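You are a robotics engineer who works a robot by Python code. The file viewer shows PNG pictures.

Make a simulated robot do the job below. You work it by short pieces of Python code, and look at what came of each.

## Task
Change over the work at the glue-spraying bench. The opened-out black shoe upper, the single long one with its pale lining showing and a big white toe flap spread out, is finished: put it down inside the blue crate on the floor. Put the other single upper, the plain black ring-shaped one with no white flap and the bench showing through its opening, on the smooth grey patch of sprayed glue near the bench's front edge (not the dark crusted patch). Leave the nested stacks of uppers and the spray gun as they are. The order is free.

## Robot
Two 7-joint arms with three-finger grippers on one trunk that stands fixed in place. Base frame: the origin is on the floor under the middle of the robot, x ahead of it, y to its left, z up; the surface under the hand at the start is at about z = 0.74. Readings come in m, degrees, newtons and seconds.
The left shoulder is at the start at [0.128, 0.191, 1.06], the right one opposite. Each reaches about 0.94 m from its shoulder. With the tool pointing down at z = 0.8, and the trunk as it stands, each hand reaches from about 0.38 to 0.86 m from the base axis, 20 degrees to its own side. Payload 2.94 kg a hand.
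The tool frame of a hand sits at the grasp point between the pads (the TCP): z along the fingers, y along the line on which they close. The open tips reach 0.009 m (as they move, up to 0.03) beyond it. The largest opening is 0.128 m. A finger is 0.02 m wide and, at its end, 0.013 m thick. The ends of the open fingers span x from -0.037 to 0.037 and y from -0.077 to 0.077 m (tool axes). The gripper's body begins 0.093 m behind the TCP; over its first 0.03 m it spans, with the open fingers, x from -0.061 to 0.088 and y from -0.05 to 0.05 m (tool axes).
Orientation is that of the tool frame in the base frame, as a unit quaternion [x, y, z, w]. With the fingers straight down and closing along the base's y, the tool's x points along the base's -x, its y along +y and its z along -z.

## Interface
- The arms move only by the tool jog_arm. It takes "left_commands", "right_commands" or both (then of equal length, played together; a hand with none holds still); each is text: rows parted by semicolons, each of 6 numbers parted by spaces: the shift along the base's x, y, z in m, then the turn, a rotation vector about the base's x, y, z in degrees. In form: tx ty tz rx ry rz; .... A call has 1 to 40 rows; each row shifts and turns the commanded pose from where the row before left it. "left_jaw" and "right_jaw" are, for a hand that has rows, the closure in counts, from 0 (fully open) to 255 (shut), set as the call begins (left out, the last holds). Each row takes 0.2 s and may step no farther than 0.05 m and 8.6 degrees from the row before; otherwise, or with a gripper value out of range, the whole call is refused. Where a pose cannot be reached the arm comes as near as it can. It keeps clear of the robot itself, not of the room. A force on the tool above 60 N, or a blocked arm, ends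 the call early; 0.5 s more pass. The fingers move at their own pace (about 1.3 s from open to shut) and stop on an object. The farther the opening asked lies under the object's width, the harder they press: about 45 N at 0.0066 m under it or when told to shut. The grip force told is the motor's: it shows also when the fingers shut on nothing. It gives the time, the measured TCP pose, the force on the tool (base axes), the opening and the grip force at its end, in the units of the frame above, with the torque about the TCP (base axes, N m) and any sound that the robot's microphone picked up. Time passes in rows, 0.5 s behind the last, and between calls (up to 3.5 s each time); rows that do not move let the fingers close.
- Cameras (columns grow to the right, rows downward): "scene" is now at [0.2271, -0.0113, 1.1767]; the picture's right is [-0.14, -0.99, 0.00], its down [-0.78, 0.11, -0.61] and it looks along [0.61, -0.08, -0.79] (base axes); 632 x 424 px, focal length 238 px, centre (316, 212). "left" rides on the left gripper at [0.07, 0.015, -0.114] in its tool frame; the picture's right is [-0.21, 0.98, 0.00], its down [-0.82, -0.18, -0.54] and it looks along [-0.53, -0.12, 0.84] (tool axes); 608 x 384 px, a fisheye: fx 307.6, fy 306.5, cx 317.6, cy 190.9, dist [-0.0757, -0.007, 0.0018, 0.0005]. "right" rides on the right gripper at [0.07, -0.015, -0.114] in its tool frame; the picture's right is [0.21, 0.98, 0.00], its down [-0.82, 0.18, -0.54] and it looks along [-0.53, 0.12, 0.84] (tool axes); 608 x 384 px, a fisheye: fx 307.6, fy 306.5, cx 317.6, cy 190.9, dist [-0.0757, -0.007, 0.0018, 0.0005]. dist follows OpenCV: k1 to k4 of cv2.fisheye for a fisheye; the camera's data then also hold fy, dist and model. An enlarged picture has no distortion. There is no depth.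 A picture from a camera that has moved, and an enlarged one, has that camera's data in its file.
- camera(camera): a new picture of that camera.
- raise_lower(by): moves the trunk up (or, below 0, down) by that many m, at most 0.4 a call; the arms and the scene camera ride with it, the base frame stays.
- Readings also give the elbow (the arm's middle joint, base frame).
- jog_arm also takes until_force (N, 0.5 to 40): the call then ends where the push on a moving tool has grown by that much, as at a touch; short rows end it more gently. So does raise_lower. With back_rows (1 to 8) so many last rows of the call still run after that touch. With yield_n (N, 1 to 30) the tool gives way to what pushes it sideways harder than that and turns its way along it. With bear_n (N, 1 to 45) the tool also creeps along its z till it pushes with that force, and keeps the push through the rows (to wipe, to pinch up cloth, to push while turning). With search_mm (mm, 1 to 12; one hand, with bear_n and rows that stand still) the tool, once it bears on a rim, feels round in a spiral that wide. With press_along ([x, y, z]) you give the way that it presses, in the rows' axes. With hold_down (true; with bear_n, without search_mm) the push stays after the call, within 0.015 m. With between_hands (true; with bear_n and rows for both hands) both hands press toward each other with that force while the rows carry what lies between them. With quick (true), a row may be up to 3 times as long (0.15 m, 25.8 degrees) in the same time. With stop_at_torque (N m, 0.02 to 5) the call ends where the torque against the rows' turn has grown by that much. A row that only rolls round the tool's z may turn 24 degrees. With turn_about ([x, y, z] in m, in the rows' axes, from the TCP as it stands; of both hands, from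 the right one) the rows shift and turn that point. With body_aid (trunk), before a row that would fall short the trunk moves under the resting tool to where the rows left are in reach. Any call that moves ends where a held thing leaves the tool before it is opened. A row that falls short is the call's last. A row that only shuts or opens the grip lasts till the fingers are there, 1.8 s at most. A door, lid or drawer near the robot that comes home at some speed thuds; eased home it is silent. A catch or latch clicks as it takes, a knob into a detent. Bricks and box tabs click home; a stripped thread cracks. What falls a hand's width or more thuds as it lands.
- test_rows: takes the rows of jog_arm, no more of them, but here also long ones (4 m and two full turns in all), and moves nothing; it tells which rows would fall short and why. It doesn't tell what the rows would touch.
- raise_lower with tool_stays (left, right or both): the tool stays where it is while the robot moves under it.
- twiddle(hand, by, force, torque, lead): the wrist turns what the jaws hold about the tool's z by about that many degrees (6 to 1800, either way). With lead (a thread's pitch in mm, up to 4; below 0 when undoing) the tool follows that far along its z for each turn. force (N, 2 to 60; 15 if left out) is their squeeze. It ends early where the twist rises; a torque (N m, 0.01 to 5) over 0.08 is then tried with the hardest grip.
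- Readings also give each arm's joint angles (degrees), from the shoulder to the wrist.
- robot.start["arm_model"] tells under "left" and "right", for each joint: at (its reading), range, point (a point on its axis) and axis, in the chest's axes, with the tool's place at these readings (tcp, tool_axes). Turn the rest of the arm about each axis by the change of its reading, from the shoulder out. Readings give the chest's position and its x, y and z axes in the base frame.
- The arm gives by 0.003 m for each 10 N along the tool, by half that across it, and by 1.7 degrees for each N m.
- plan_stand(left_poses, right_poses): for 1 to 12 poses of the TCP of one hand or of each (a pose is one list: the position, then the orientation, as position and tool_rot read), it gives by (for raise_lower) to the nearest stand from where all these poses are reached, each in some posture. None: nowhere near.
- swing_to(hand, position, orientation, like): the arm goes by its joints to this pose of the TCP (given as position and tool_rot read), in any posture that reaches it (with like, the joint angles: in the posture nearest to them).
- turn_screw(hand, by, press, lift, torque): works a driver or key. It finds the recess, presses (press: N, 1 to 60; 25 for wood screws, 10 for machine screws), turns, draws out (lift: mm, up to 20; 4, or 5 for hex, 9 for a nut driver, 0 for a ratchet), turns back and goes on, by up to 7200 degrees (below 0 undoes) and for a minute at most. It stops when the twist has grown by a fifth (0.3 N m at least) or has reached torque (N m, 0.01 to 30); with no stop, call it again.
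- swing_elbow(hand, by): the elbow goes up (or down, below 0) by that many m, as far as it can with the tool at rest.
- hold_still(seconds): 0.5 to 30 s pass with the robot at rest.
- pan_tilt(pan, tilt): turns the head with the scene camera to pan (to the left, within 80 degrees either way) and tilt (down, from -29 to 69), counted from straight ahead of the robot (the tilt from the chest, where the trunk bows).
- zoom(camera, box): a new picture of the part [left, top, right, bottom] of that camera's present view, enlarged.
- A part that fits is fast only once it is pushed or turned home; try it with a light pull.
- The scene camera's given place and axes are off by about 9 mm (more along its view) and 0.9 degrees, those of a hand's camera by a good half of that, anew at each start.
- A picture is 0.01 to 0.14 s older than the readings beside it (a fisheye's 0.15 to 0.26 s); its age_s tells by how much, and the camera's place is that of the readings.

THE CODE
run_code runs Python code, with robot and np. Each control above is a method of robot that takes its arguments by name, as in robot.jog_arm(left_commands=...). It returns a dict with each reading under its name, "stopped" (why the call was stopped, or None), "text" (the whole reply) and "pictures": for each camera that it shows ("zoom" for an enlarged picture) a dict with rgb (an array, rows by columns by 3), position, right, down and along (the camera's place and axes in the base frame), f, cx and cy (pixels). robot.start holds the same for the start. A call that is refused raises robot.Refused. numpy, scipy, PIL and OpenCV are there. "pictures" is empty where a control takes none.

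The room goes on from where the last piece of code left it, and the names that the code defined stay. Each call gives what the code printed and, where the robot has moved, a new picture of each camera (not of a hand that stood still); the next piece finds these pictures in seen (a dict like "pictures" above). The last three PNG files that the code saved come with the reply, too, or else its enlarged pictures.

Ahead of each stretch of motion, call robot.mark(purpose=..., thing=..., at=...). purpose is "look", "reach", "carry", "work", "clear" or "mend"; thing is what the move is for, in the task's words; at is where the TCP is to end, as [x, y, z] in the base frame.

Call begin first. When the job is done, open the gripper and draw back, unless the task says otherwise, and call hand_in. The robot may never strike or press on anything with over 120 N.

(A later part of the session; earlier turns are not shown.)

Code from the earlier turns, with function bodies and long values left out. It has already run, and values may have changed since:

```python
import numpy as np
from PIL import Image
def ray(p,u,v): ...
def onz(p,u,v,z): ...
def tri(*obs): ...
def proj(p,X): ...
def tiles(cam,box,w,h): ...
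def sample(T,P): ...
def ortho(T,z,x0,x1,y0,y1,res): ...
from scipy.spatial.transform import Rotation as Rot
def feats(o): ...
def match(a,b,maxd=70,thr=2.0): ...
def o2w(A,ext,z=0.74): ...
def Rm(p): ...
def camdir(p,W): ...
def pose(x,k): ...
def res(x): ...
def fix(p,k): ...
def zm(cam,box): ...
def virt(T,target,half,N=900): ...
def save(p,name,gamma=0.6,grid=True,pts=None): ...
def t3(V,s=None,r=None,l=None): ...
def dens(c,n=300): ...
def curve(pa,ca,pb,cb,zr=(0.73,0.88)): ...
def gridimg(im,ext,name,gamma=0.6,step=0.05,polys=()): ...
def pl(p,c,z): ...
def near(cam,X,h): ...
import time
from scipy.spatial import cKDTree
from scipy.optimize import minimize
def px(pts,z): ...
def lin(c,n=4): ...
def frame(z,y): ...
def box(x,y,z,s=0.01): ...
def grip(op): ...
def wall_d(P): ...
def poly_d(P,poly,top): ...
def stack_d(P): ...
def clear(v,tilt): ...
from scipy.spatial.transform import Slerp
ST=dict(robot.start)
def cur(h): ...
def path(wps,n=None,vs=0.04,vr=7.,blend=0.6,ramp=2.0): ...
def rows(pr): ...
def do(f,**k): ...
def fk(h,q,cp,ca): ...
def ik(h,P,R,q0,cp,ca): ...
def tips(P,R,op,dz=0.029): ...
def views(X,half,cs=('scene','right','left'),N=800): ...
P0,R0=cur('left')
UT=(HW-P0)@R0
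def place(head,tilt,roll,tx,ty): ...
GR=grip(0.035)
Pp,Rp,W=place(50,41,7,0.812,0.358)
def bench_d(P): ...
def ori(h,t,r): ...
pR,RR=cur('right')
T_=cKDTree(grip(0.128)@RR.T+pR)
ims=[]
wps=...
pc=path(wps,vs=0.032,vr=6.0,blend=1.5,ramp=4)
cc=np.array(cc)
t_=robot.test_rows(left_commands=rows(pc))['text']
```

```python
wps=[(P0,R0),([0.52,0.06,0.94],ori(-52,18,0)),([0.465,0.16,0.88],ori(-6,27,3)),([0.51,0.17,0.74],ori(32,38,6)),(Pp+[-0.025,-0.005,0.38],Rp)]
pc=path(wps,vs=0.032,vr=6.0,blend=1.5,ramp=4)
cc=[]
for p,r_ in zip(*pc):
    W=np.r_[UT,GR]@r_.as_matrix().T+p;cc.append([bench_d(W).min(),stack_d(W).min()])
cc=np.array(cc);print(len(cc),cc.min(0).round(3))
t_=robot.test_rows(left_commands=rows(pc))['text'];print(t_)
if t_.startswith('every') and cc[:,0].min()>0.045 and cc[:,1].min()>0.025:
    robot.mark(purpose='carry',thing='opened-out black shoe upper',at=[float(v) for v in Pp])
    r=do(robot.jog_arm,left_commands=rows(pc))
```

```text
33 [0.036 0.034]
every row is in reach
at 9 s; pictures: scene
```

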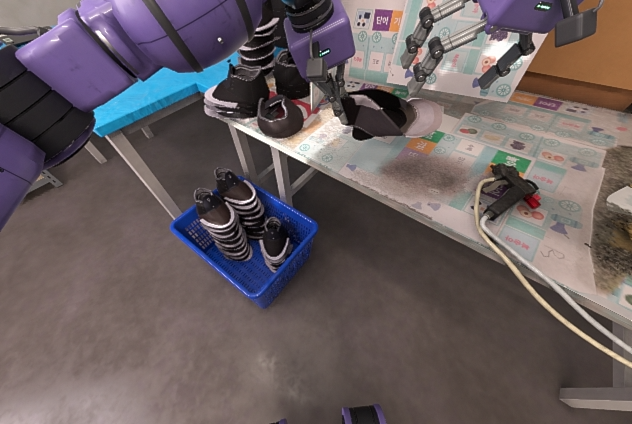

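```python
wps=[(P0,R0),([0.52,0.07,0.945],ori(-52,17,0)),([0.47,0.17,0.90],ori(-6,23,3)),([0.51,0.175,0.76],ori(32,37,6)),(Pp+[-0.025,-0.005,0.38],Rp)]
pc=path(wps,vs=0.034,vr=6.0,blend=1.5,ramp=4)
cc=[]
for p,r_ in zip(*pc):
    W=np.r_[UT,GR]@r_.as_matrix().T+p;cc.append([bench_d(W).min(),stack_d(W).min()])
cc=np.array(cc);print(len(cc),cc.min(0).round(3),cc[:,0].round(3))
t_=robot.test_rows(left_commands=rows(pc))['text'];print(t_)
if t_.startswith('every') and cc[:,0].min()>0.04 and cc[:,1].min()>0.025:
    robot.mark(purpose='carry',thing='opened-out black shoe upper',at=[float(v) for v in Pp])
    r=do(robot.jog_arm,left_commands=rows(pc))
```

```text
33 [0.046 0.034] [0.06  0.06  0.062 0.064 0.067 0.07  0.074 0.077 0.079 0.081 0.079 0.076
 0.062 0.053 0.048 0.046 0.049 0.066 0.088 0.109 0.13  0.147 0.16  0.173
 0.18  0.174 0.163 0.139 0.117 0.092 0.076 0.067 0.064]
every row is in reach
clock: 15.9
left_position: [0.6329, 0.1694, 0.6024]
left_tool_rot: [0.855, -0.514, -0.074, -0.018]
left_contact_force: [0.5, -0.1, -0.3]
left_moment: [-0.02, 0.04, -0.01]
left_opening: 0.0
left_gripper_force: 3.8
left_joint angles: [87.0, 50.9, -60.2, 79.7, -111.5, 88.4, -15.2]
left_elbow: [0.4089, 0.364, 0.9086]
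right_position: [0.5994, -0.2808, 0.9911]
right_tool_rot: [0.014, 0.983, 0.072, 0.17]
right_contact_force: [-0.5, 0.4, -0.4]
right_moment: [-0.02, -0.02, 0.05]
right_opening: 0.1279
right_gripper_force: 0.0
right_joint angles: [83.9, 91.6, -20.6, 112.4, 93.7, -91.6, 46.8]
right_elbow: [0.2868, -0.5214, 1.0827]
left joints allow a turn about the tool's z of: [90.0, -210.0]
trunk travel left (down, up): [-0.264, 0.283]
chest position: [0.0805, 0.0002, 1.0653]
chest axes: [[0.8062, 0.0, -0.5917], [0.0, 1.0, -0.0001], [0.5917, 0.0001, 0.8062]]
head pan, tilt: [-7.9, 52.3]
at 16 s; pictures: scene, left
```

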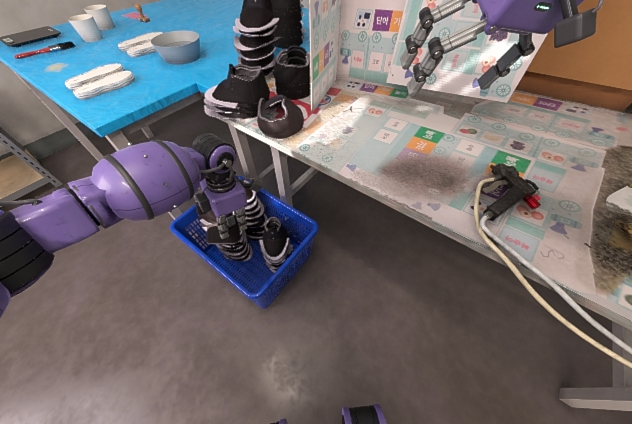

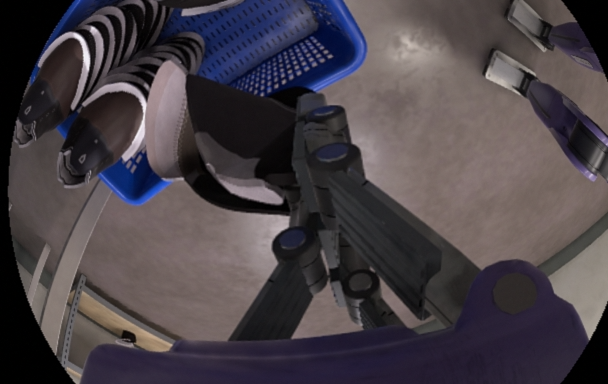

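```python
P1,R1=cur('left');W=UT@R1.T+P1
V=views(W.mean(0),0.2,('scene','left','right'))
for k in 'SRL': save(V[k],k+'.png',0.5,pts=W[::2])
```

```text
at 17 s; pictures: S.png, R.png, L.png
```

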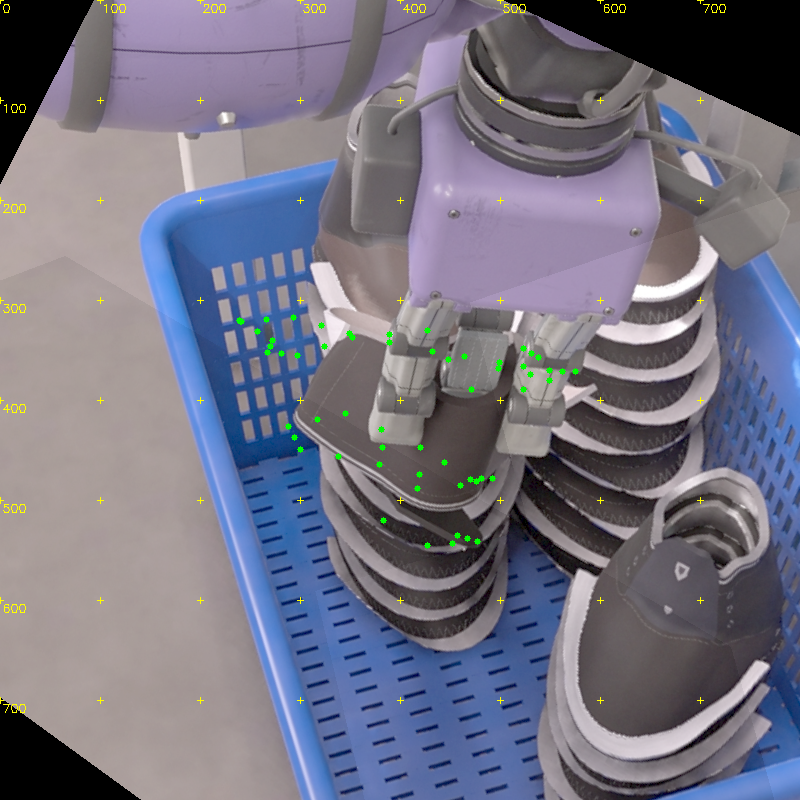

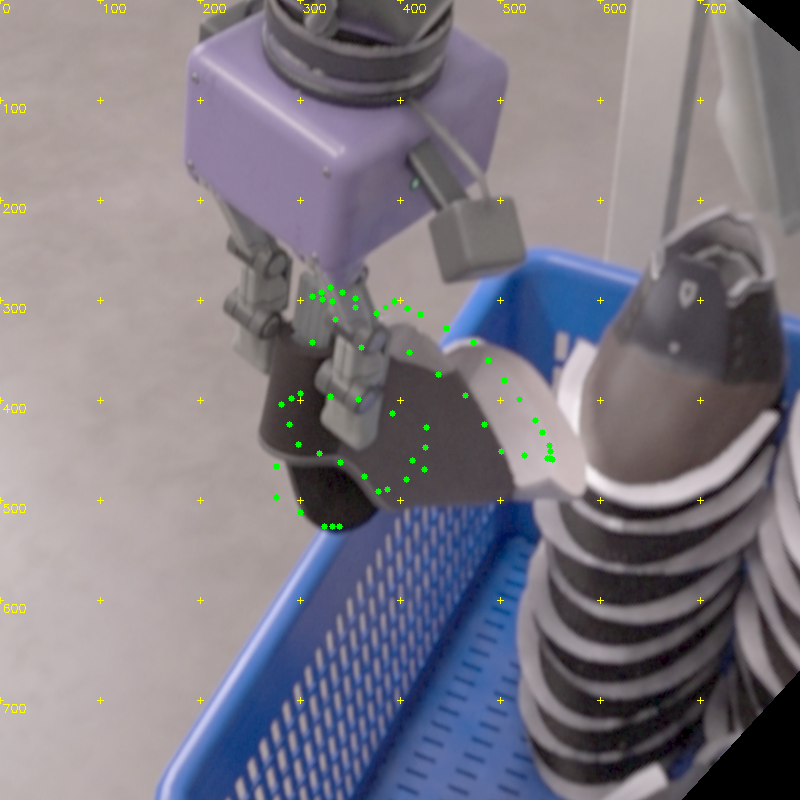

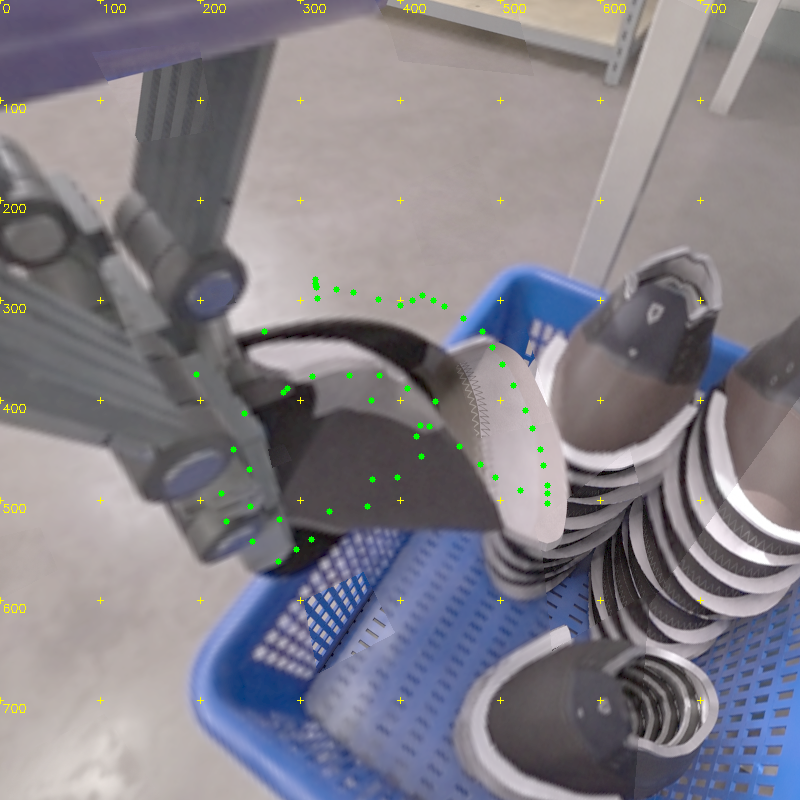

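```python
for n,a in dict(flapnear=((596,388),(582,497),(556,545)),seamnear=((568,405),(515,497),(504,529)),flapfar=((352,331),(440,355),(447,352))).items(): print(n,t3(V,*a),t3(V,a[0],None,a[2]))
fl=curve(V['R'],[(460,342),(480,341),(510,356),(540,385),(565,425),(582,465)],V['L'],[(448,350),(470,340),(490,337),(515,350),(540,385),(558,430),(566,480),(565,520),(557,545)],(0.3,0.52))
print('model',W[20:56:4].round(3))
Xp=P1+0.015*R1[:,2]
Q={'S':virt([near('scene',Xp,22)],Xp,0.06,700),'R':virt([near('right',Xp,32)],Xp,0.06,700),'L':virt([zm('left',[200,60,420,280])],Xp,0.05,700)}
for k in 'SRL': save(Q[k],k+'.png',0.5,pts=tips(P1,R1,0,0.026))
```

```text
flapnear (array([0.7554, 0.1564, 0.479 ]), [0.0019, 0.0043, 0.0053]) (array([0.7445, 0.1526, 0.4945]), [0.0017, 0.0017])
seamnear (array([0.7276, 0.1617, 0.4906]), [0.0035, 0.0035, 0.0017]) (array([0.7239, 0.1599, 0.5009]), [0.0006, 0.0006])
flapfar (array([0.7385, 0.2889, 0.4631]), [0.0051, 0.0016, 0.0036]) (array([0.7378, 0.2883, 0.4655]), [0.0043, 0.0043])
(460, 342) [0.7496 0.2882 0.4675] 0.2
(480, 341) [0.771  0.3101 0.442 ] 0.4
(510, 356) [0.8061 0.3439 0.3885] 0.0
(540, 385) [0.8527 0.393  0.3025] 0.1
(565, 425) [0.7802 0.2179 0.461 ] 0.1
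(582, 465) [0.7938 0.2198 0.4235] 0.1
model [[0.715 0.325 0.467]
 [0.739 0.361 0.439]
 [0.762 0.379 0.406]
 [0.788 0.359 0.392]
 [0.795 0.325 0.39 ]
 [0.788 0.266 0.414]
 [0.773 0.219 0.448]
 [0.757 0.184 0.479]
 [0.745 0.166 0.501]]
at 17 s; pictures: S.png, R.png, L.png
```

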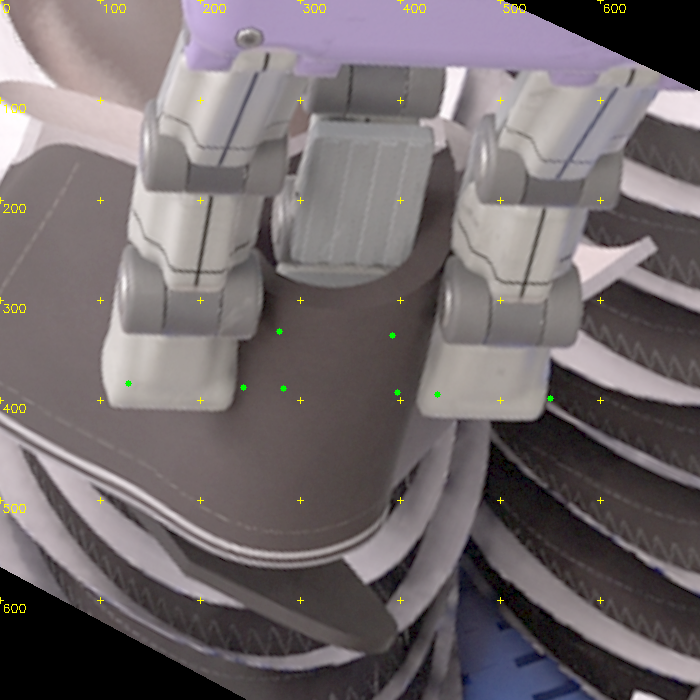

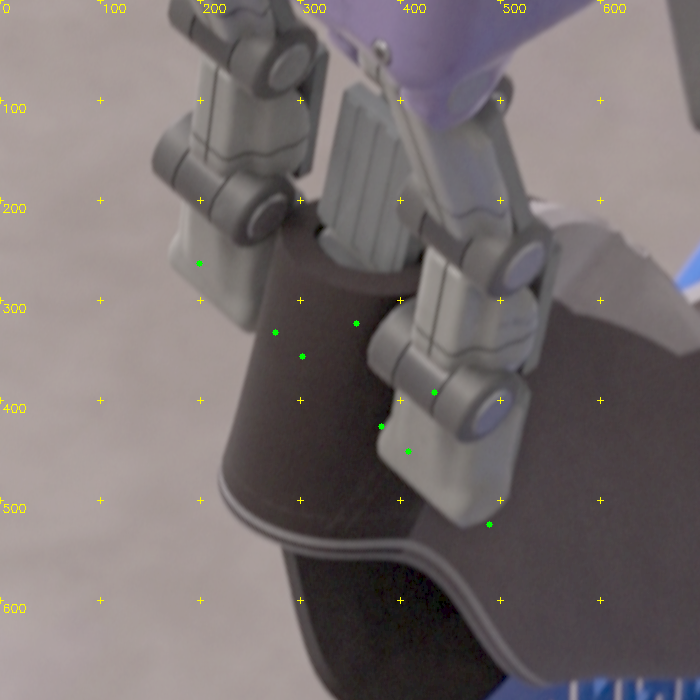

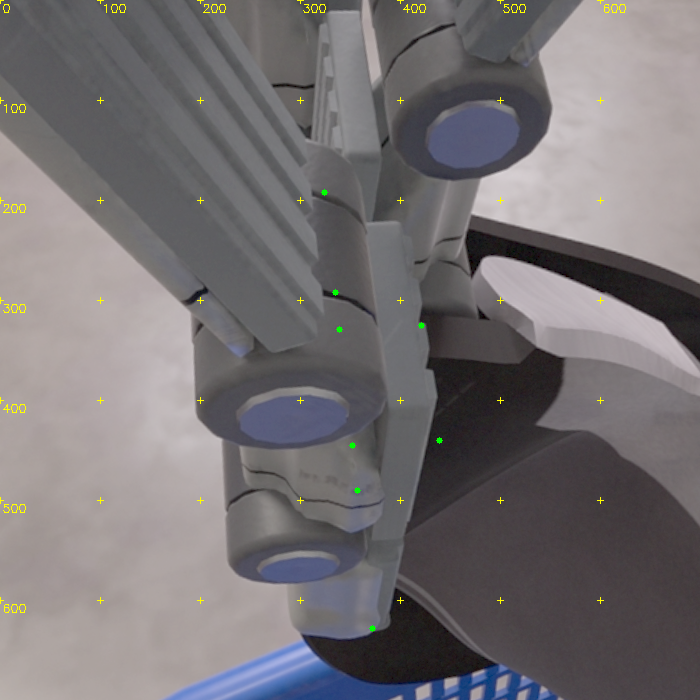

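```python
robot.mark(purpose='carry',thing='opened-out black shoe upper',at=[float(v) for v in Pp])
r=do(robot.raise_lower,by=-0.17)
```

```text
clock: 19.6
left_position: [0.6336, 0.1695, 0.4345]
left_tool_rot: [0.856, -0.512, -0.075, -0.015]
left_contact_force: [0.6, 0.2, -0.6]
left_moment: [-0.02, 0.04, -0.01]
left_opening: 0.0
left_gripper_force: 3.5
left_joint angles: [91.1, 58.5, -56.9, 93.5, -111.8, 91.7, -8.0]
left_elbow: [0.442, 0.3972, 0.7219]
right_position: [0.5999, -0.2801, 0.8218]
right_tool_rot: [0.014, 0.982, 0.073, 0.172]
right_contact_force: [-0.1, 0.5, 0.0]
right_moment: [0.01, 0.01, -0.01]
right_opening: 0.1279
right_gripper_force: 0.1
right_joint angles: [75.3, 99.7, -0.3, 119.3, 99.2, -91.7, 49.9]
right_elbow: [0.2952, -0.5314, 0.9151]
trunk travel left (down, up): [-0.094, 0.453]
chest position: [0.1314, -0.0002, 0.8828]
chest axes: [[0.7007, 0.0, -0.7135], [0.0, 1.0, 0.0], [0.7135, 0.0, 0.7007]]
head pan, tilt: [-7.9, 52.3]
at 20 s; pictures: scene, right, left
```

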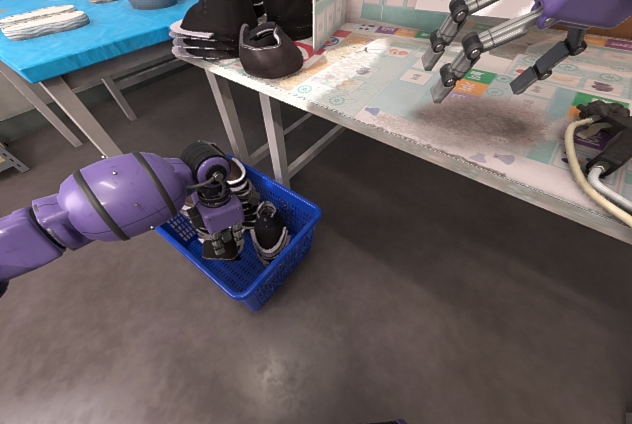

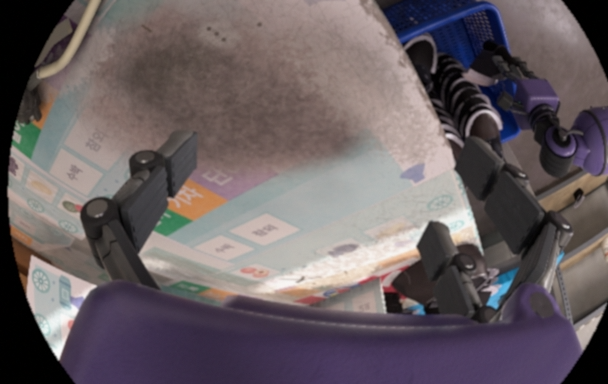

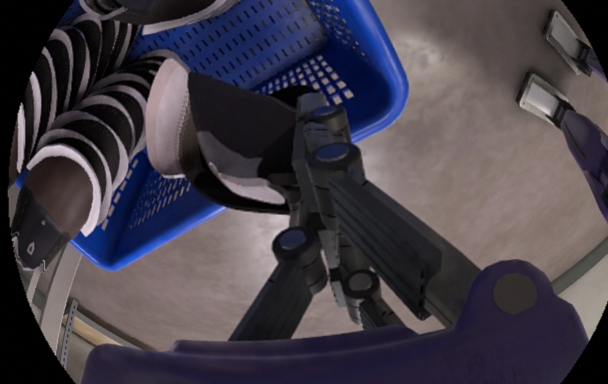

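```python
P1,R1=cur('left')
Dz=Rot.from_rotvec([0,0,np.radians(-4.5)]).as_matrix()
W=(UT@R1.T)@Dz.T+P1+[0.0,-0.005,-0.009];UT2=(W-P1)@R1
V=views(W.mean(0),0.2,('scene','left','right'))
for k in 'SRL': save(V[k],k+'.png',0.5,pts=W[::2])
Gs=grip(0.035)
def cand(v,z):
    R=(Rot.from_rotvec([0,0,v[2]])*Rot.from_rotvec(np.array([-.707,.707,0])*v[3])).as_matrix()@R1;P=np.array([v[0],v[1],z]);W=UT2@R.T+P;Gw=Gs@R.T+P
    return P,R,np.array([wall_d(W).min(),stack_d(W).min(),wall_d(Gw).min()-0.008,stack_d(Gw).min()-0.008]),W[:,2].min()
for z in (0.18,0.2,0.22,0.24):
    s=minimize(lambda v:-cand(v,z)[2].min()+abs(cand(v,z)[3]-0.008),[0.657,0.175,0.07,0.0],method='Nelder-Mead',options=dict(initial_simplex=np.r_[[np.zeros(4)],np.diag([.01,.01,.05,.05])]+[0.657,0.175,0.07,0.0],maxfev=1500));print(z,s.x.round(3),cand(s.x,z)[2].round(3),round(cand(s.x,z)[3],3))
```

```text
0.18 [ 0.665  0.193  0.117 -0.214] [-0.011 -0.011 -0.011  0.018] 0.008
0.2 [ 0.663  0.188  0.109 -0.134] [-0.005 -0.005 -0.005  0.028] 0.008
0.22 [ 0.659  0.177  0.097 -0.05 ] [0.004 0.004 0.004 0.034] 0.008
0.24 [0.652 0.186 0.016 0.041] [0.011 0.011 0.014 0.052] 0.008
at 20 s; pictures: S.png, R.png, L.png
```

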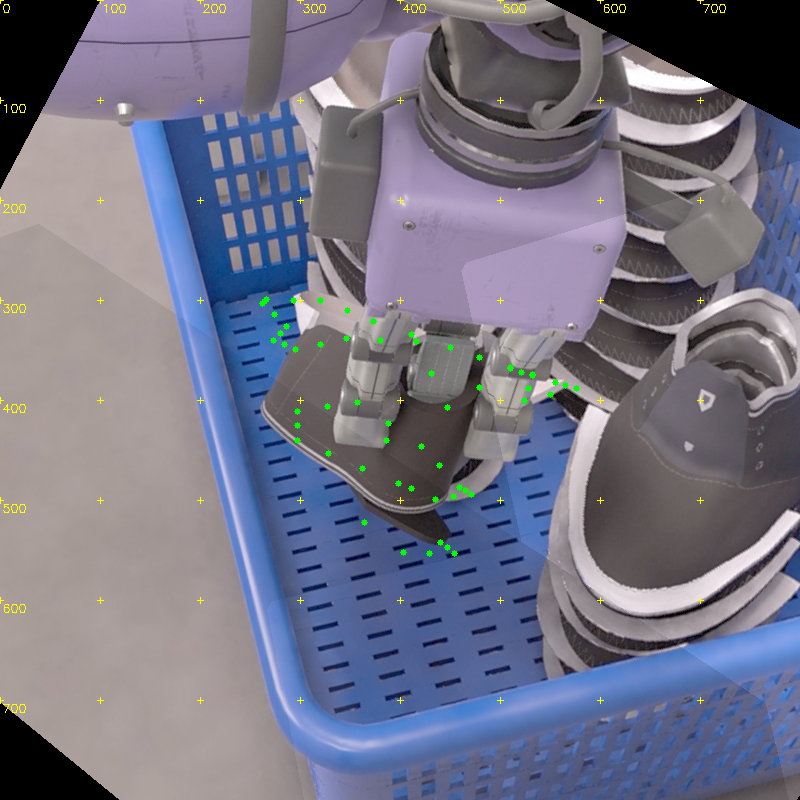

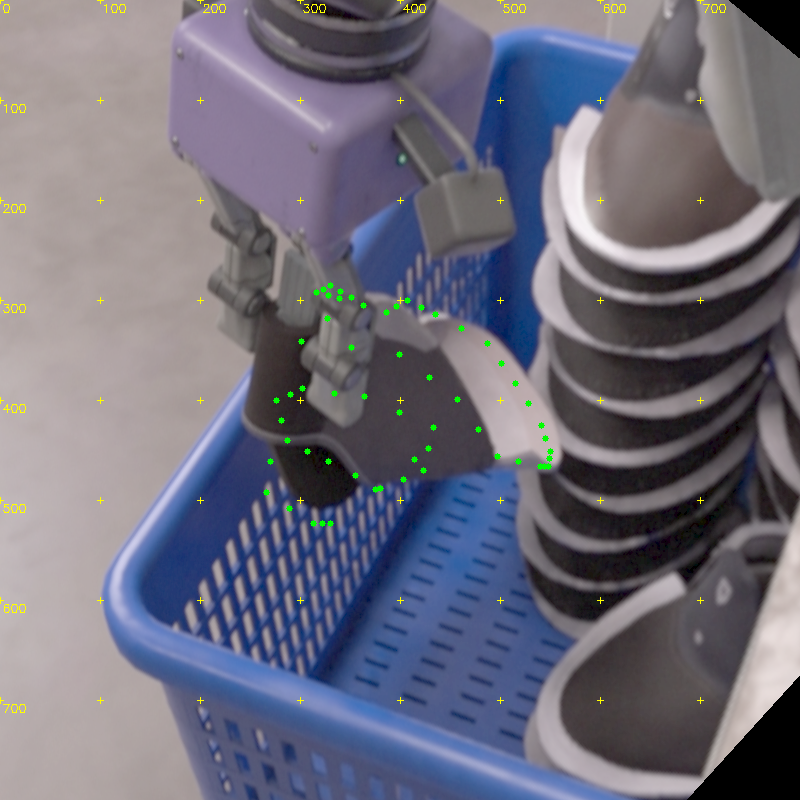

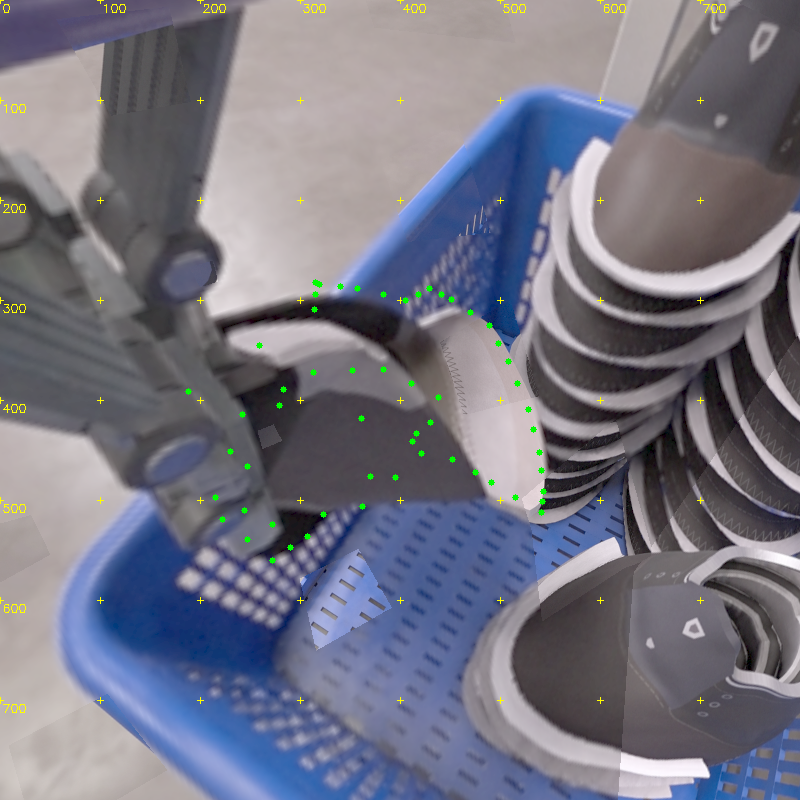

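```python
Pe,Re,c_,zmin=cand([0.655,0.178,0.085,-0.04],0.21);print(c_,zmin)
Pm,Rm_,_,_=cand([0.648,0.176,0.05,0.0],0.28)
pd_=path([(P1,R1),(Pm,Rm_),(Pe,Re)],vs=0.028,blend=1,ramp=3)
t_=robot.test_rows(left_commands=rows(pd_))['text'];print(t_)
if t_.startswith('every'):
    robot.mark(purpose='carry',thing='opened-out black shoe upper',at=[float(v) for v in Pe])
    r=do(robot.jog_arm,left_commands=rows(pd_))
    P1,R1=cur('left')
    V=views([0.70,0.22,0.15],0.22,('scene','left','right'))
    for k in 'SRL': save(V[k],k+'.png',0.5)
```

```text
[0.00223372 0.00788914 0.00173482 0.03153072] -0.004219334603345809
every row is in reach
clock: 22.5
left_position: [0.6535, 0.178, 0.2084]
left_tool_rot: [0.877, -0.475, -0.07, -0.032]
left_contact_force: [-0.3, -1.1, -0.5]
left_moment: [-0.01, -0.03, 0.01]
left_opening: 0.0
left_gripper_force: 2.7
left_joint angles: [85.6, 37.4, -63.7, 51.5, -121.9, 67.8, -19.6]
left_elbow: [0.4339, 0.2951, 0.6284]
right_position: [0.6002, -0.2797, 0.8207]
right_tool_rot: [0.014, 0.982, 0.073, 0.171]
right_contact_force: [-0.9, -0.2, 0.0]
right_moment: [0.0, 0.0, 0.0]
right_opening: 0.1279
right_gripper_force: 0.1
right_joint angles: [75.3, 99.6, -0.4, 119.3, 99.2, -91.7, 49.8]
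right_elbow: [0.2962, -0.5332, 0.9151]
left joints allow a turn about the tool's z of: [150.0, -210.0]
trunk travel left (down, up): [-0.094, 0.453]
chest position: [0.1315, -0.0002, 0.8827]
chest axes: [[0.7007, 0.0, -0.7135], [0.0, 1.0, 0.0], [0.7135, 0.0, 0.7007]]
head pan, tilt: [-7.9, 52.3]
at 23 s; pictures: scene, left, S.png, R.png, L.png
```

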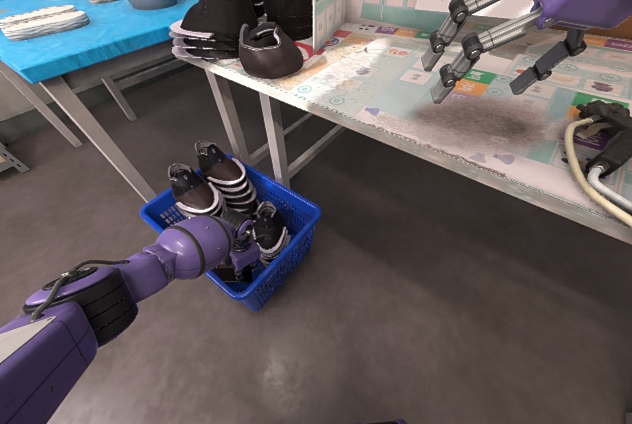

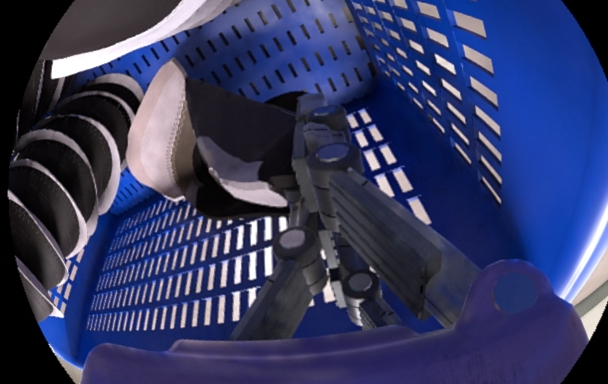

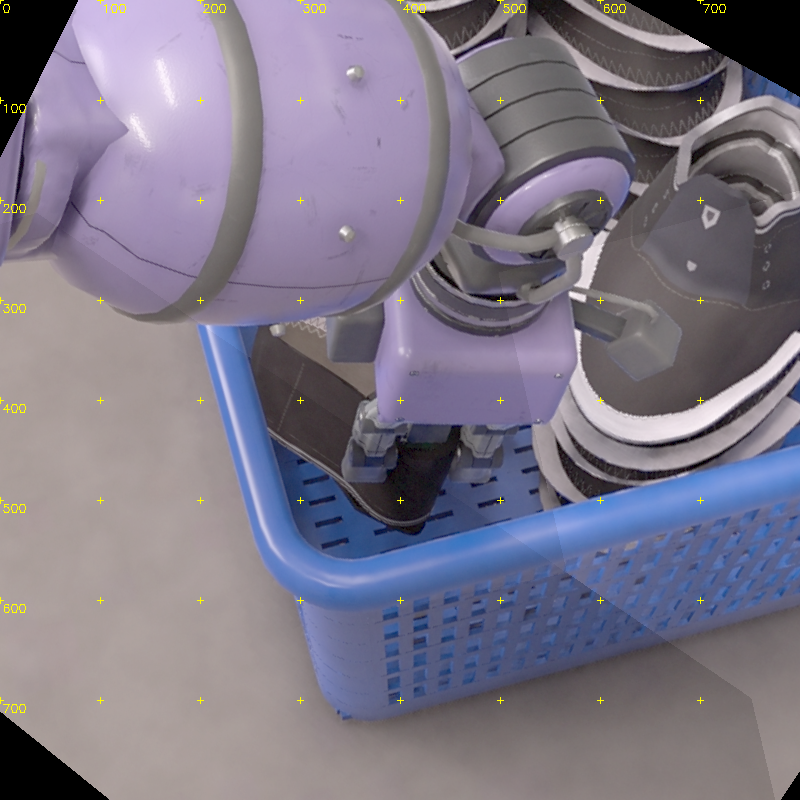

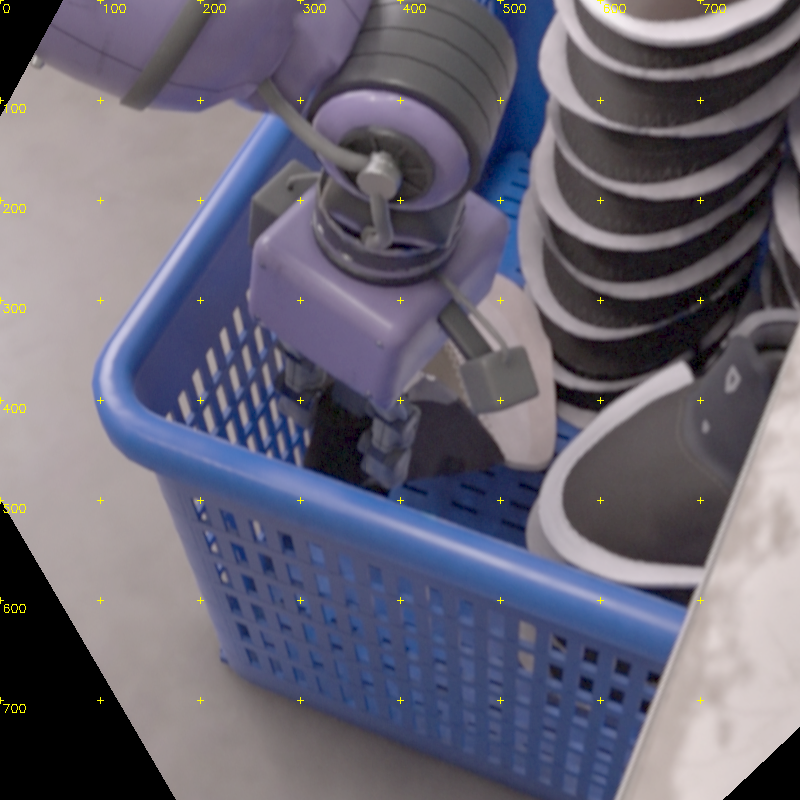

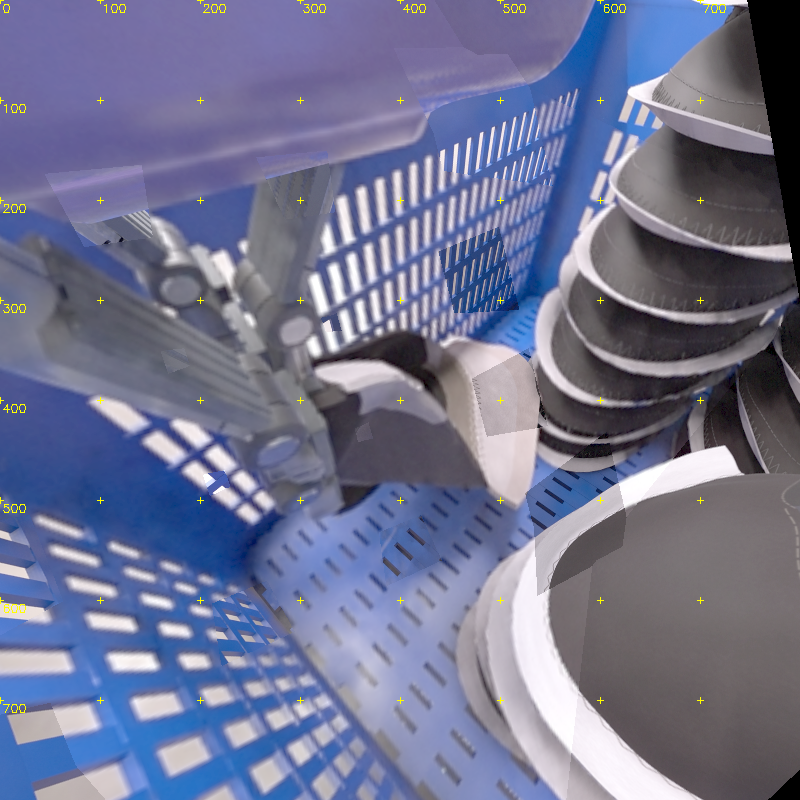

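```python
P1,R1=cur('left');Pe=P1+[0.005,0.009,-0.04]
print(wall_d(grip(0.04)@R1.T+Pe).min(),stack_d(grip(0.04)@R1.T+Pe).min())
robot.mark(purpose='carry',thing='opened-out black shoe upper',at=[float(v) for v in Pe])
r=do(robot.jog_arm,left_commands=rows(path([(P1,R1),(Pe,R1)],vs=0.015)),until_force=4)
if r['stopped'] is None:
    robot.mark(purpose='clear',thing='opened-out black shoe upper',at=[float(v) for v in Pe])
    r=do(robot.jog_arm,left_commands='0 0 0 0 0 0',left_jaw=172)
```

```text
0.004200449975165631 0.01811391880035281
clock: 24.8
left_position: [0.6592, 0.1866, 0.169]
left_tool_rot: [0.877, -0.474, -0.07, -0.032]
left_contact_force: [0.6, 0.2, -0.4]
left_moment: [-0.03, -0.01, -0.04]
left_opening: 0.0
left_gripper_force: 3.8
left_joint angles: [86.4, 30.4, -63.4, 34.8, -120.2, 61.3, -28.2]
left_elbow: [0.4308, 0.2489, 0.6147]
right_position: [0.6002, -0.2797, 0.8207]
right_tool_rot: [0.014, 0.982, 0.073, 0.171]
right_contact_force: [-1.1, -0.1, -0.1]
right_moment: [0.0, 0.04, 0.0]
right_opening: 0.1279
right_gripper_force: 0.2
right_joint angles: [75.3, 99.6, -0.4, 119.3, 99.2, -91.7, 49.8]
right_elbow: [0.2962, -0.5332, 0.9151]
left joints allow a turn about the tool's z of: [140.0, -210.0]
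trunk travel left (down, up): [-0.094, 0.453]
chest position: [0.1315, -0.0002, 0.8827]
chest axes: [[0.7007, 0.0, -0.7135], [0.0, 1.0, 0.0], [0.7135, 0.0, 0.7007]]
head pan, tilt: [-7.9, 52.3]
clock: 25.8
left_position: [0.6594, 0.1863, 0.1687]
left_tool_rot: [0.877, -0.475, -0.068, -0.033]
left_contact_force: [-1.1, 0.4, 0.4]
left_mean force: [0.07, -0.2, -0.15]
left_moment: [0.02, -0.04, 0.04]
left_opening: 0.0415
left_gripper_force: 0.1
left_joint angles: [86.4, 30.4, -63.5, 35.0, -120.3, 61.2, -28.1]
left_elbow: [0.4308, 0.2485, 0.6153]
right_position: [0.6003, -0.2797, 0.8206]
right_tool_rot: [0.014, 0.982, 0.073, 0.171]
right_contact_force: [0.4, 0.7, 0.0]
right_mean force: [-0.12, 0.3, -0.1]
right_moment: [0.04, -0.04, 0.03]
right_opening: 0.1279
right_gripper_force: 0.1
right_joint angles: [75.3, 99.6, -0.4, 119.3, 99.2, -91.7, 49.8]
right_elbow: [0.2962, -0.5332, 0.9151]
left joints allow a turn about the tool's z of: [140.0, -210.0]
trunk travel left (down, up): [-0.094, 0.453]
chest position: [0.1315, -0.0002, 0.8827]
chest axes: [[0.7007, 0.0, -0.7135], [0.0, 1.0, 0.0], [0.7135, 0.0, 0.7007]]
head pan, tilt: [-7.9, 52.3]
at 26 s; pictures: scene, left
```

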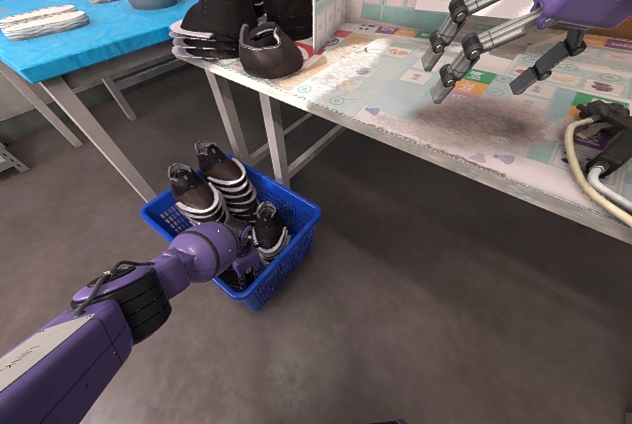

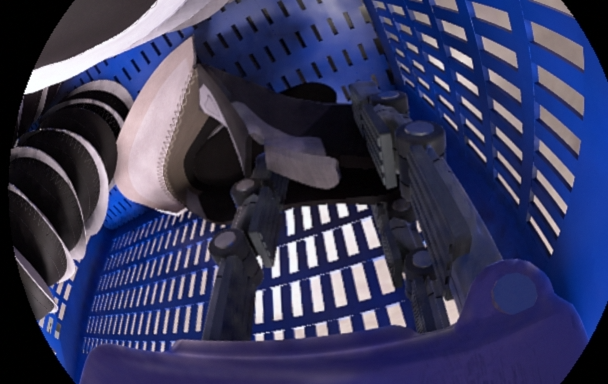

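```python
save(zm('left',[110,20,460,280]),'a.png',0.45)
save(zm('scene',[215,10,335,90]),'b.png',0.5,pts=[[0.8321,0.0185,0.7946],[0.932,0.0517,0.8078],[0.824,0.006,0.74],[0.9502,-0.096,0.738]])
save(zm('scene',[195,235,300,305]),'c.png',0.45)
Rq=frame([np.tan(np.radians(10)),0.0,-1],[-1,0,0]);Pq=np.array([0.829,0.019,0.782]);preq=Pq-0.07*Rq[:,2]
P2,R2=cur('right');Rmid=Slerp([0,1],Rot.from_matrix([R2,Rq]))
pr=path([(P2,R2),(P2*0.7+preq*0.3+[0,0,0.045],Rmid(0.33).as_matrix()),(preq+[-0.015,-0.015,0.028],Rq),(preq,Rq)],vs=0.036,vr=7,blend=0.8,ramp=3);n=len(pr[0])-1
P1,R1=cur('left')
pl_=path([(P1,R1),(P1+[0.005,0,0.14],R1),(P1+[-0.01,0.01,0.28],R1)],n=n,ramp=4)
print(n,robot.test_rows(left_commands=rows(pl_),right_commands=rows(pr))['text'])
print(robot.test_rows(right_commands=rows(pr)+'; '+rows(path([(preq,Rq),(Pq,Rq)])))['text'])
q=np.array(ST['right_joint angles']);cp,ca=np.array(ST['chest position']),ST['chest axes']
for p,r_ in zip(*pr):
    q,e_=ik('right',p,r_.as_matrix(),q,cp,ca);print(p.round(3),q.round(),round(e_,1),fk('right',q,cp,ca)[2][3].round(2),bench_d(grip(0.04)@r_.as_matrix().T+p).min().round(3))
```

```text
18 right hand would fall short: row 3, 4, 5, 6, 7, 8, 9, 10, 11, 12, 13, 14, 15, 16 (row 3: the arm would meet the robot's body; short by 0.01 m and 2.0 degrees; no clear posture reaches the last pose from here; with body_aid the robot looks for a place from which the rows are in reach)
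right hand would fall short: row 3, 4, 5, 6, 7, 8, 9, 10, 11, 12, 13, 14, 15, 16 (row 3: the arm would meet the robot's body; short by 0.01 m and 2.0 degrees; no clear posture reaches the last pose from here; with body_aid the robot looks for a place from which the rows are in reach)
[ 0.6   -0.28   0.821] [ 77.  99.  -1. 119.  99. -92.  50.] 0.0 [ 0.3  -0.53  0.91] 0.043
[ 0.603 -0.276  0.823] [ 80.  98.  -4. 119.  98. -94.  50.] 0.0 [ 0.31 -0.53  0.91] 0.045
[ 0.61  -0.267  0.828] [ 88.  94.  -9. 118.  97. -98.  48.] 0.0 [ 0.33 -0.52  0.89] 0.051
[ 0.621 -0.251  0.838] [  97.   88.  -14.  115.   95. -104.   44.] 0.0 [ 0.37 -0.5   0.88] 0.06
[ 0.636 -0.231  0.85 ] [ 104.   82.  -19.  112.   93. -108.   39.] 0.0 [ 0.4  -0.48  0.88] 0.071
[ 0.65  -0.212  0.861] [ 110.   77.  -22.  109.   91. -112.   34.] 0.0 [ 0.43 -0.46  0.88] 0.082
[ 0.664 -0.192  0.87 ] [ 115.   73.  -26.  105.   89. -114.   28.] 0.0 [ 0.45 -0.44  0.88] 0.09
[ 0.678 -0.172  0.874] [ 119.   70.  -30.  101.   88. -115.   21.] 0.0 [ 0.47 -0.41  0.89] 0.094
[ 0.693 -0.151  0.876] [ 123.   66.  -34.   97.   86. -115.   15.] 0.0 [ 0.48 -0.39  0.9 ] 0.095
[ 0.707 -0.13   0.876] [ 126.   63.  -37.   93.   85. -115.    8.] 0.0 [ 0.5  -0.37  0.9 ] 0.095
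[ 0.722 -0.109  0.876] [ 129.   59.  -40.   89.   83. -115.    1.] 0.0 [ 0.51 -0.35  0.91] 0.088
[ 0.737 -0.089  0.877] [ 131.   56.  -42.   84.   81. -115.   -7.] 0.0 [ 0.52 -0.32  0.92] 0.067
[ 0.751 -0.068  0.877] [ 134.   52.  -45.   78.   79. -115.  -15.] 0.0 [ 0.53 -0.3   0.93] 0.053
[ 0.766 -0.047  0.878] [ 136.   48.  -47.   73.   78. -114.  -23.] 0.0 [ 0.53 -0.27  0.93] 0.047
[ 0.78  -0.027  0.878] [ 139.   44.  -50.   66.   76. -113.  -31.] 0.0 [ 0.54 -0.25  0.94] 0.044
[ 0.795 -0.007  0.875] [ 141.   40.  -52.   59.   75. -111.  -40.] 0.0 [ 0.54 -0.22  0.95] 0.038
[0.807 0.008 0.864] [ 142.   37.  -54.   54.   73. -109.  -45.] 0.0 [ 0.54 -0.2   0.95] 0.028
[0.814 0.016 0.854] [ 142.   35.  -55.   51.   73. -108.  -46.] 0.0 [ 0.54 -0.19  0.95] 0.018
[0.817 0.019 0.851] [ 142.   35.  -55.   50.   72. -108.  -46.] 0.0 [ 0.54 -0.18  0.95] 0.015
at 26 s; pictures: scene, a.png, b.png, c.png
```

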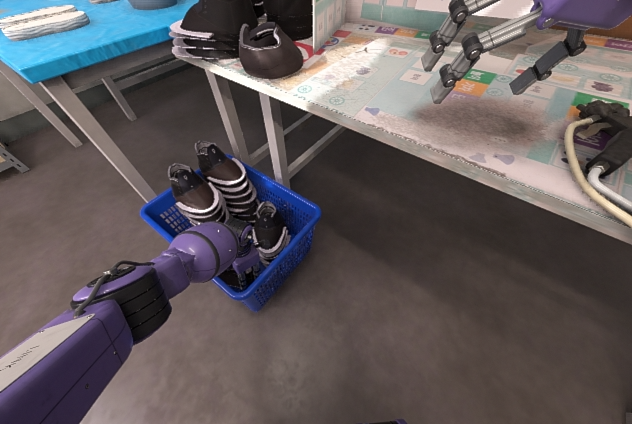

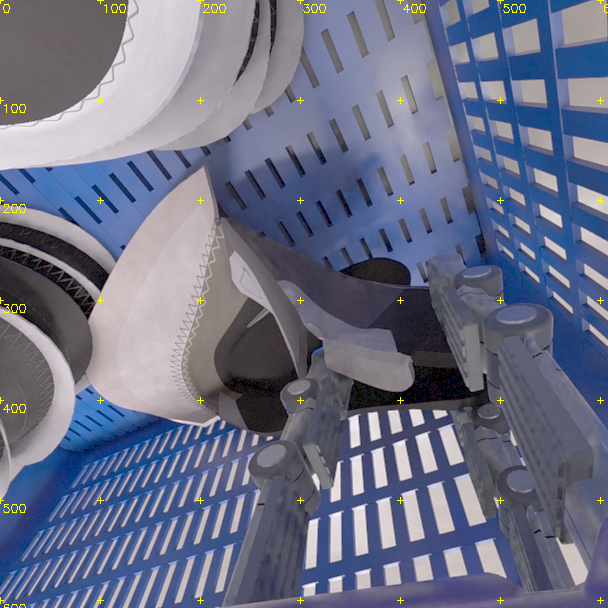

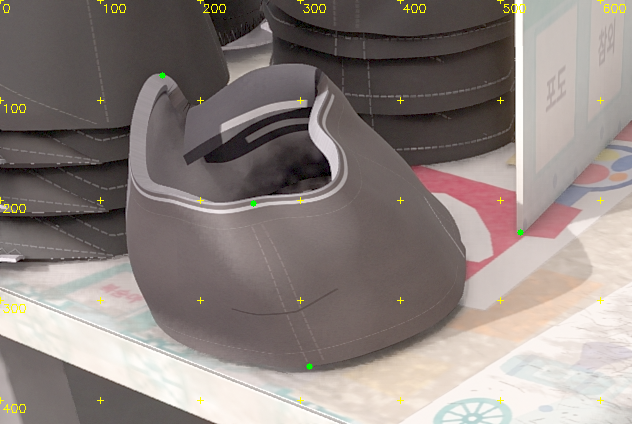

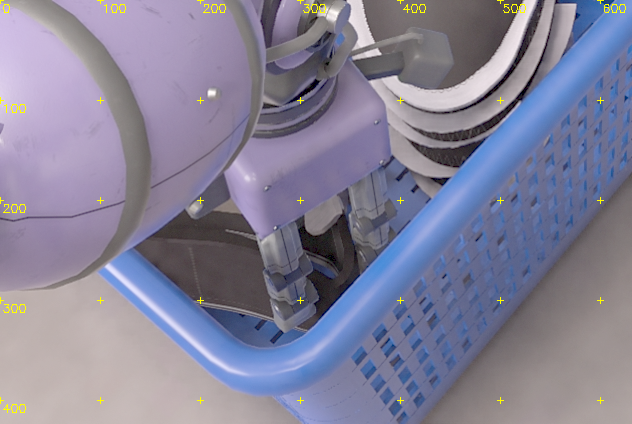

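```python
def pq(P,R): return [float(v) for v in np.r_[P,Rot.from_matrix(R).as_quat()]]
for pitch in (5,10,15,20,30):
    Rq=frame([np.tan(np.radians(pitch)),0.0,-1],[-1,0,0]);preq=Pq-0.07*Rq[:,2]
    print(pitch,[robot.plan_stand(right_poses=ps)['by'] for ps in ([pq(Pq,Rq)],[pq(preq,Rq)],[pq([0.56,-0.31,0.785],Rq)],[pq([0.56,-0.31,0.86],Rq)],[pq(Pq,Rq),pq(preq,Rq),pq([0.56,-0.31,0.785],Rq),pq([0.56,-0.31,0.86],Rq)])])
for d in ('0.1 0 0 0 0 0','0 0.1 0 0 0 0','0 0 0.06 0 0 0','0 0 0 0 0 40','0 0 0 0 10 0','0 0 0 0 20 0','0.1 0.15 0.05 0 -20 0'):
    print(d,robot.test_rows(right_commands=d)['text'])
```

```text
5 [None, None, 0.0, 0.0, None]
10 [None, None, 0.0, 0.0, None]
15 [None, None, 0.0, 0.0, None]
20 [None, 0.3, 0.0, 0.0, None]
30 [0.2, 0.2, 0.0, 0.0, 0.2]
0.1 0 0 0 0 0 right hand would fall short: row 1 (row 1: the arm would meet the robot's body; short by 0.036 m and 0.0 degrees; another posture of the arm reaches the last pose; with body_aid the robot looks for a place from which the rows are in reach)
0 0.1 0 0 0 0 right hand would fall short: row 1 (row 1: the arm would meet the robot's body; short by 0.05 m and 0.0 degrees; another posture of the arm reaches the last pose; with body_aid the robot looks for a place from which the rows are in reach)
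0 0 0.06 0 0 0 right hand would fall short: row 1 (row 1: the arm would meet the robot's body; short by 0.009 m and 0.0 degrees; another posture of the arm reaches the last pose; with body_aid the robot looks for a place from which the rows are in reach)
0 0 0 0 0 40 every row is in reach
0 0 0 0 10 0 every row is in reach
0 0 0 0 20 0 right hand would fall short: row 1 (row 1: the arm would meet the robot's body; short by 0.0 m and 10.0 degrees; another posture of the arm reaches the last pose; with body_aid the robot looks for a place from which the rows are in reach)
0.1 0.15 0.05 0 -20 0 right hand would fall short: row 1 (row 1: the arm would meet the robot's body; short by 0.139 m and 15.0 degrees; the last pose is in reach with the trunk moved by 0.1 m; with body_aid the robot looks for a place from which the rows are in reach)
at 26 s; pictures: scene
```

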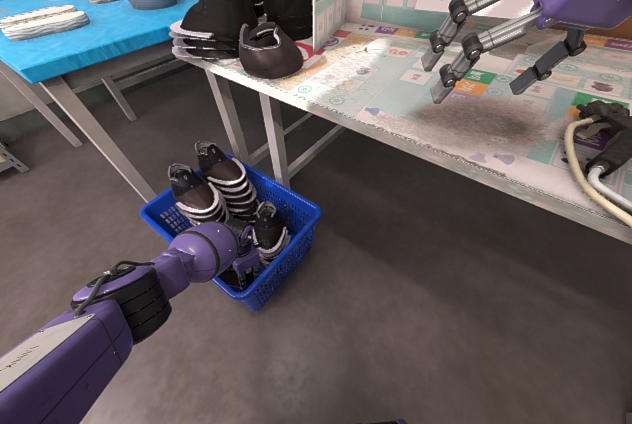

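```python
for h in ('left','right'):
  for pitch in (5,10,15,20,25):
    o=[]
    for side in (-15,0,15,25):
        Rq=frame([np.tan(np.radians(pitch)),np.tan(np.radians(side)),-1],[-1,0,0]);preq=Pq-0.07*Rq[:,2]
        o.append(robot.plan_stand(**{h+'_poses':[pq(Pq,Rq),pq(preq,Rq)]})['by'])
    Rq=frame([np.tan(np.radians(pitch)),0,-1],[-1,0,0])
    print(h,pitch,o,robot.plan_stand(**{h+'_poses':[pq([0.57,-0.28,0.785],Rot.from_rotvec([0,0,-0.6]).as_matrix()@Rq)]})['by'])
  for pitch in (20,25,30,35):
    print(h,'sidewall',pitch,[robot.plan_stand(**{h+'_poses':[pq([0.868,0.063,0.788],frame([np.tan(np.radians(pitch)),s_,-1],[0,1,0]))]})['by'] for s_ in (0,0.15,0.3)])
```

```text
left 5 [None, None, None, None] None
left 10 [None, None, None, None] None
left 15 [None, None, None, None] None
left 20 [None, None, None, None] 0.3
left 25 [0.2, None, None, None] 0.3
left sidewall 20 [None, None, None]
left sidewall 25 [None, None, None]
left sidewall 30 [0.2, None, None]
left sidewall 35 [0.2, 0.2, None]
right 5 [None, None, None, None] 0.0
right 10 [None, None, None, None] 0.0
right 15 [None, None, None, None] 0.0
right 20 [None, None, None, None] 0.0
right 25 [None, None, 0.2, 0.2] 0.0
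right sidewall 20 [None, None, None]
right sidewall 25 [None, None, None]
right sidewall 30 [None, None, None]
right sidewall 35 [None, None, None]
at 26 s; pictures: scene
```

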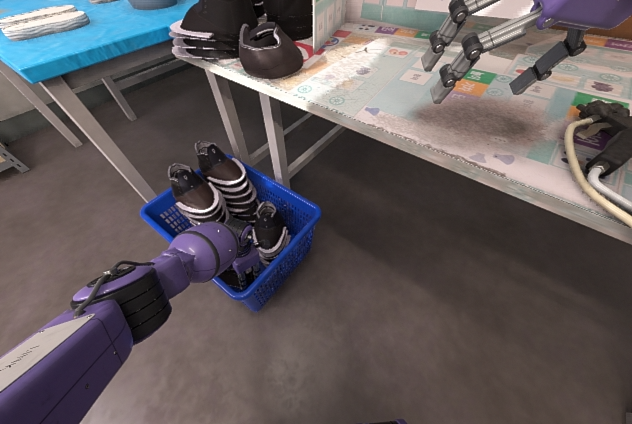

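```python
P1,R1=cur('left')
robot.mark(purpose='clear',thing='opened-out black shoe upper',at=[float(v) for v in P1+[0,0,0.19]])
r=do(robot.raise_lower,by=0.19)
```

```text
clock: 28.8
left_position: [0.7115, 0.1868, 0.4472]
left_tool_rot: [0.88, -0.471, -0.007, -0.064]
left_contact_force: [0.6, -0.4, -1.0]
left_moment: [-0.01, 0.02, 0.0]
left_opening: 0.0415
left_gripper_force: 0.0
left_joint angles: [88.3, 23.5, -66.9, 19.5, -113.0, 57.3, -36.3]
left_elbow: [0.4216, 0.2019, 0.8682]
right_position: [0.6006, -0.2806, 1.0091]
right_tool_rot: [0.012, 0.983, 0.073, 0.171]
right_contact_force: [0.0, -0.2, -0.6]
right_moment: [0.0, 0.0, 0.0]
right_opening: 0.1279
right_gripper_force: 0.1
right_joint angles: [79.6, 85.8, -13.4, 111.4, 90.0, -97.2, 46.5]
right_elbow: [0.2952, -0.511, 1.0796]
trunk travel left (down, up): [-0.284, 0.263]
chest position: [0.0767, 0.0, 1.0837]
chest axes: [[0.8161, 0.0, -0.5779], [0.0, 1.0, -0.0001], [0.5779, 0.0001, 0.8161]]
head pan, tilt: [-7.9, 52.3]
the left hand was carried 0.053 m aside
at 29 s; pictures: scene, right, left
```

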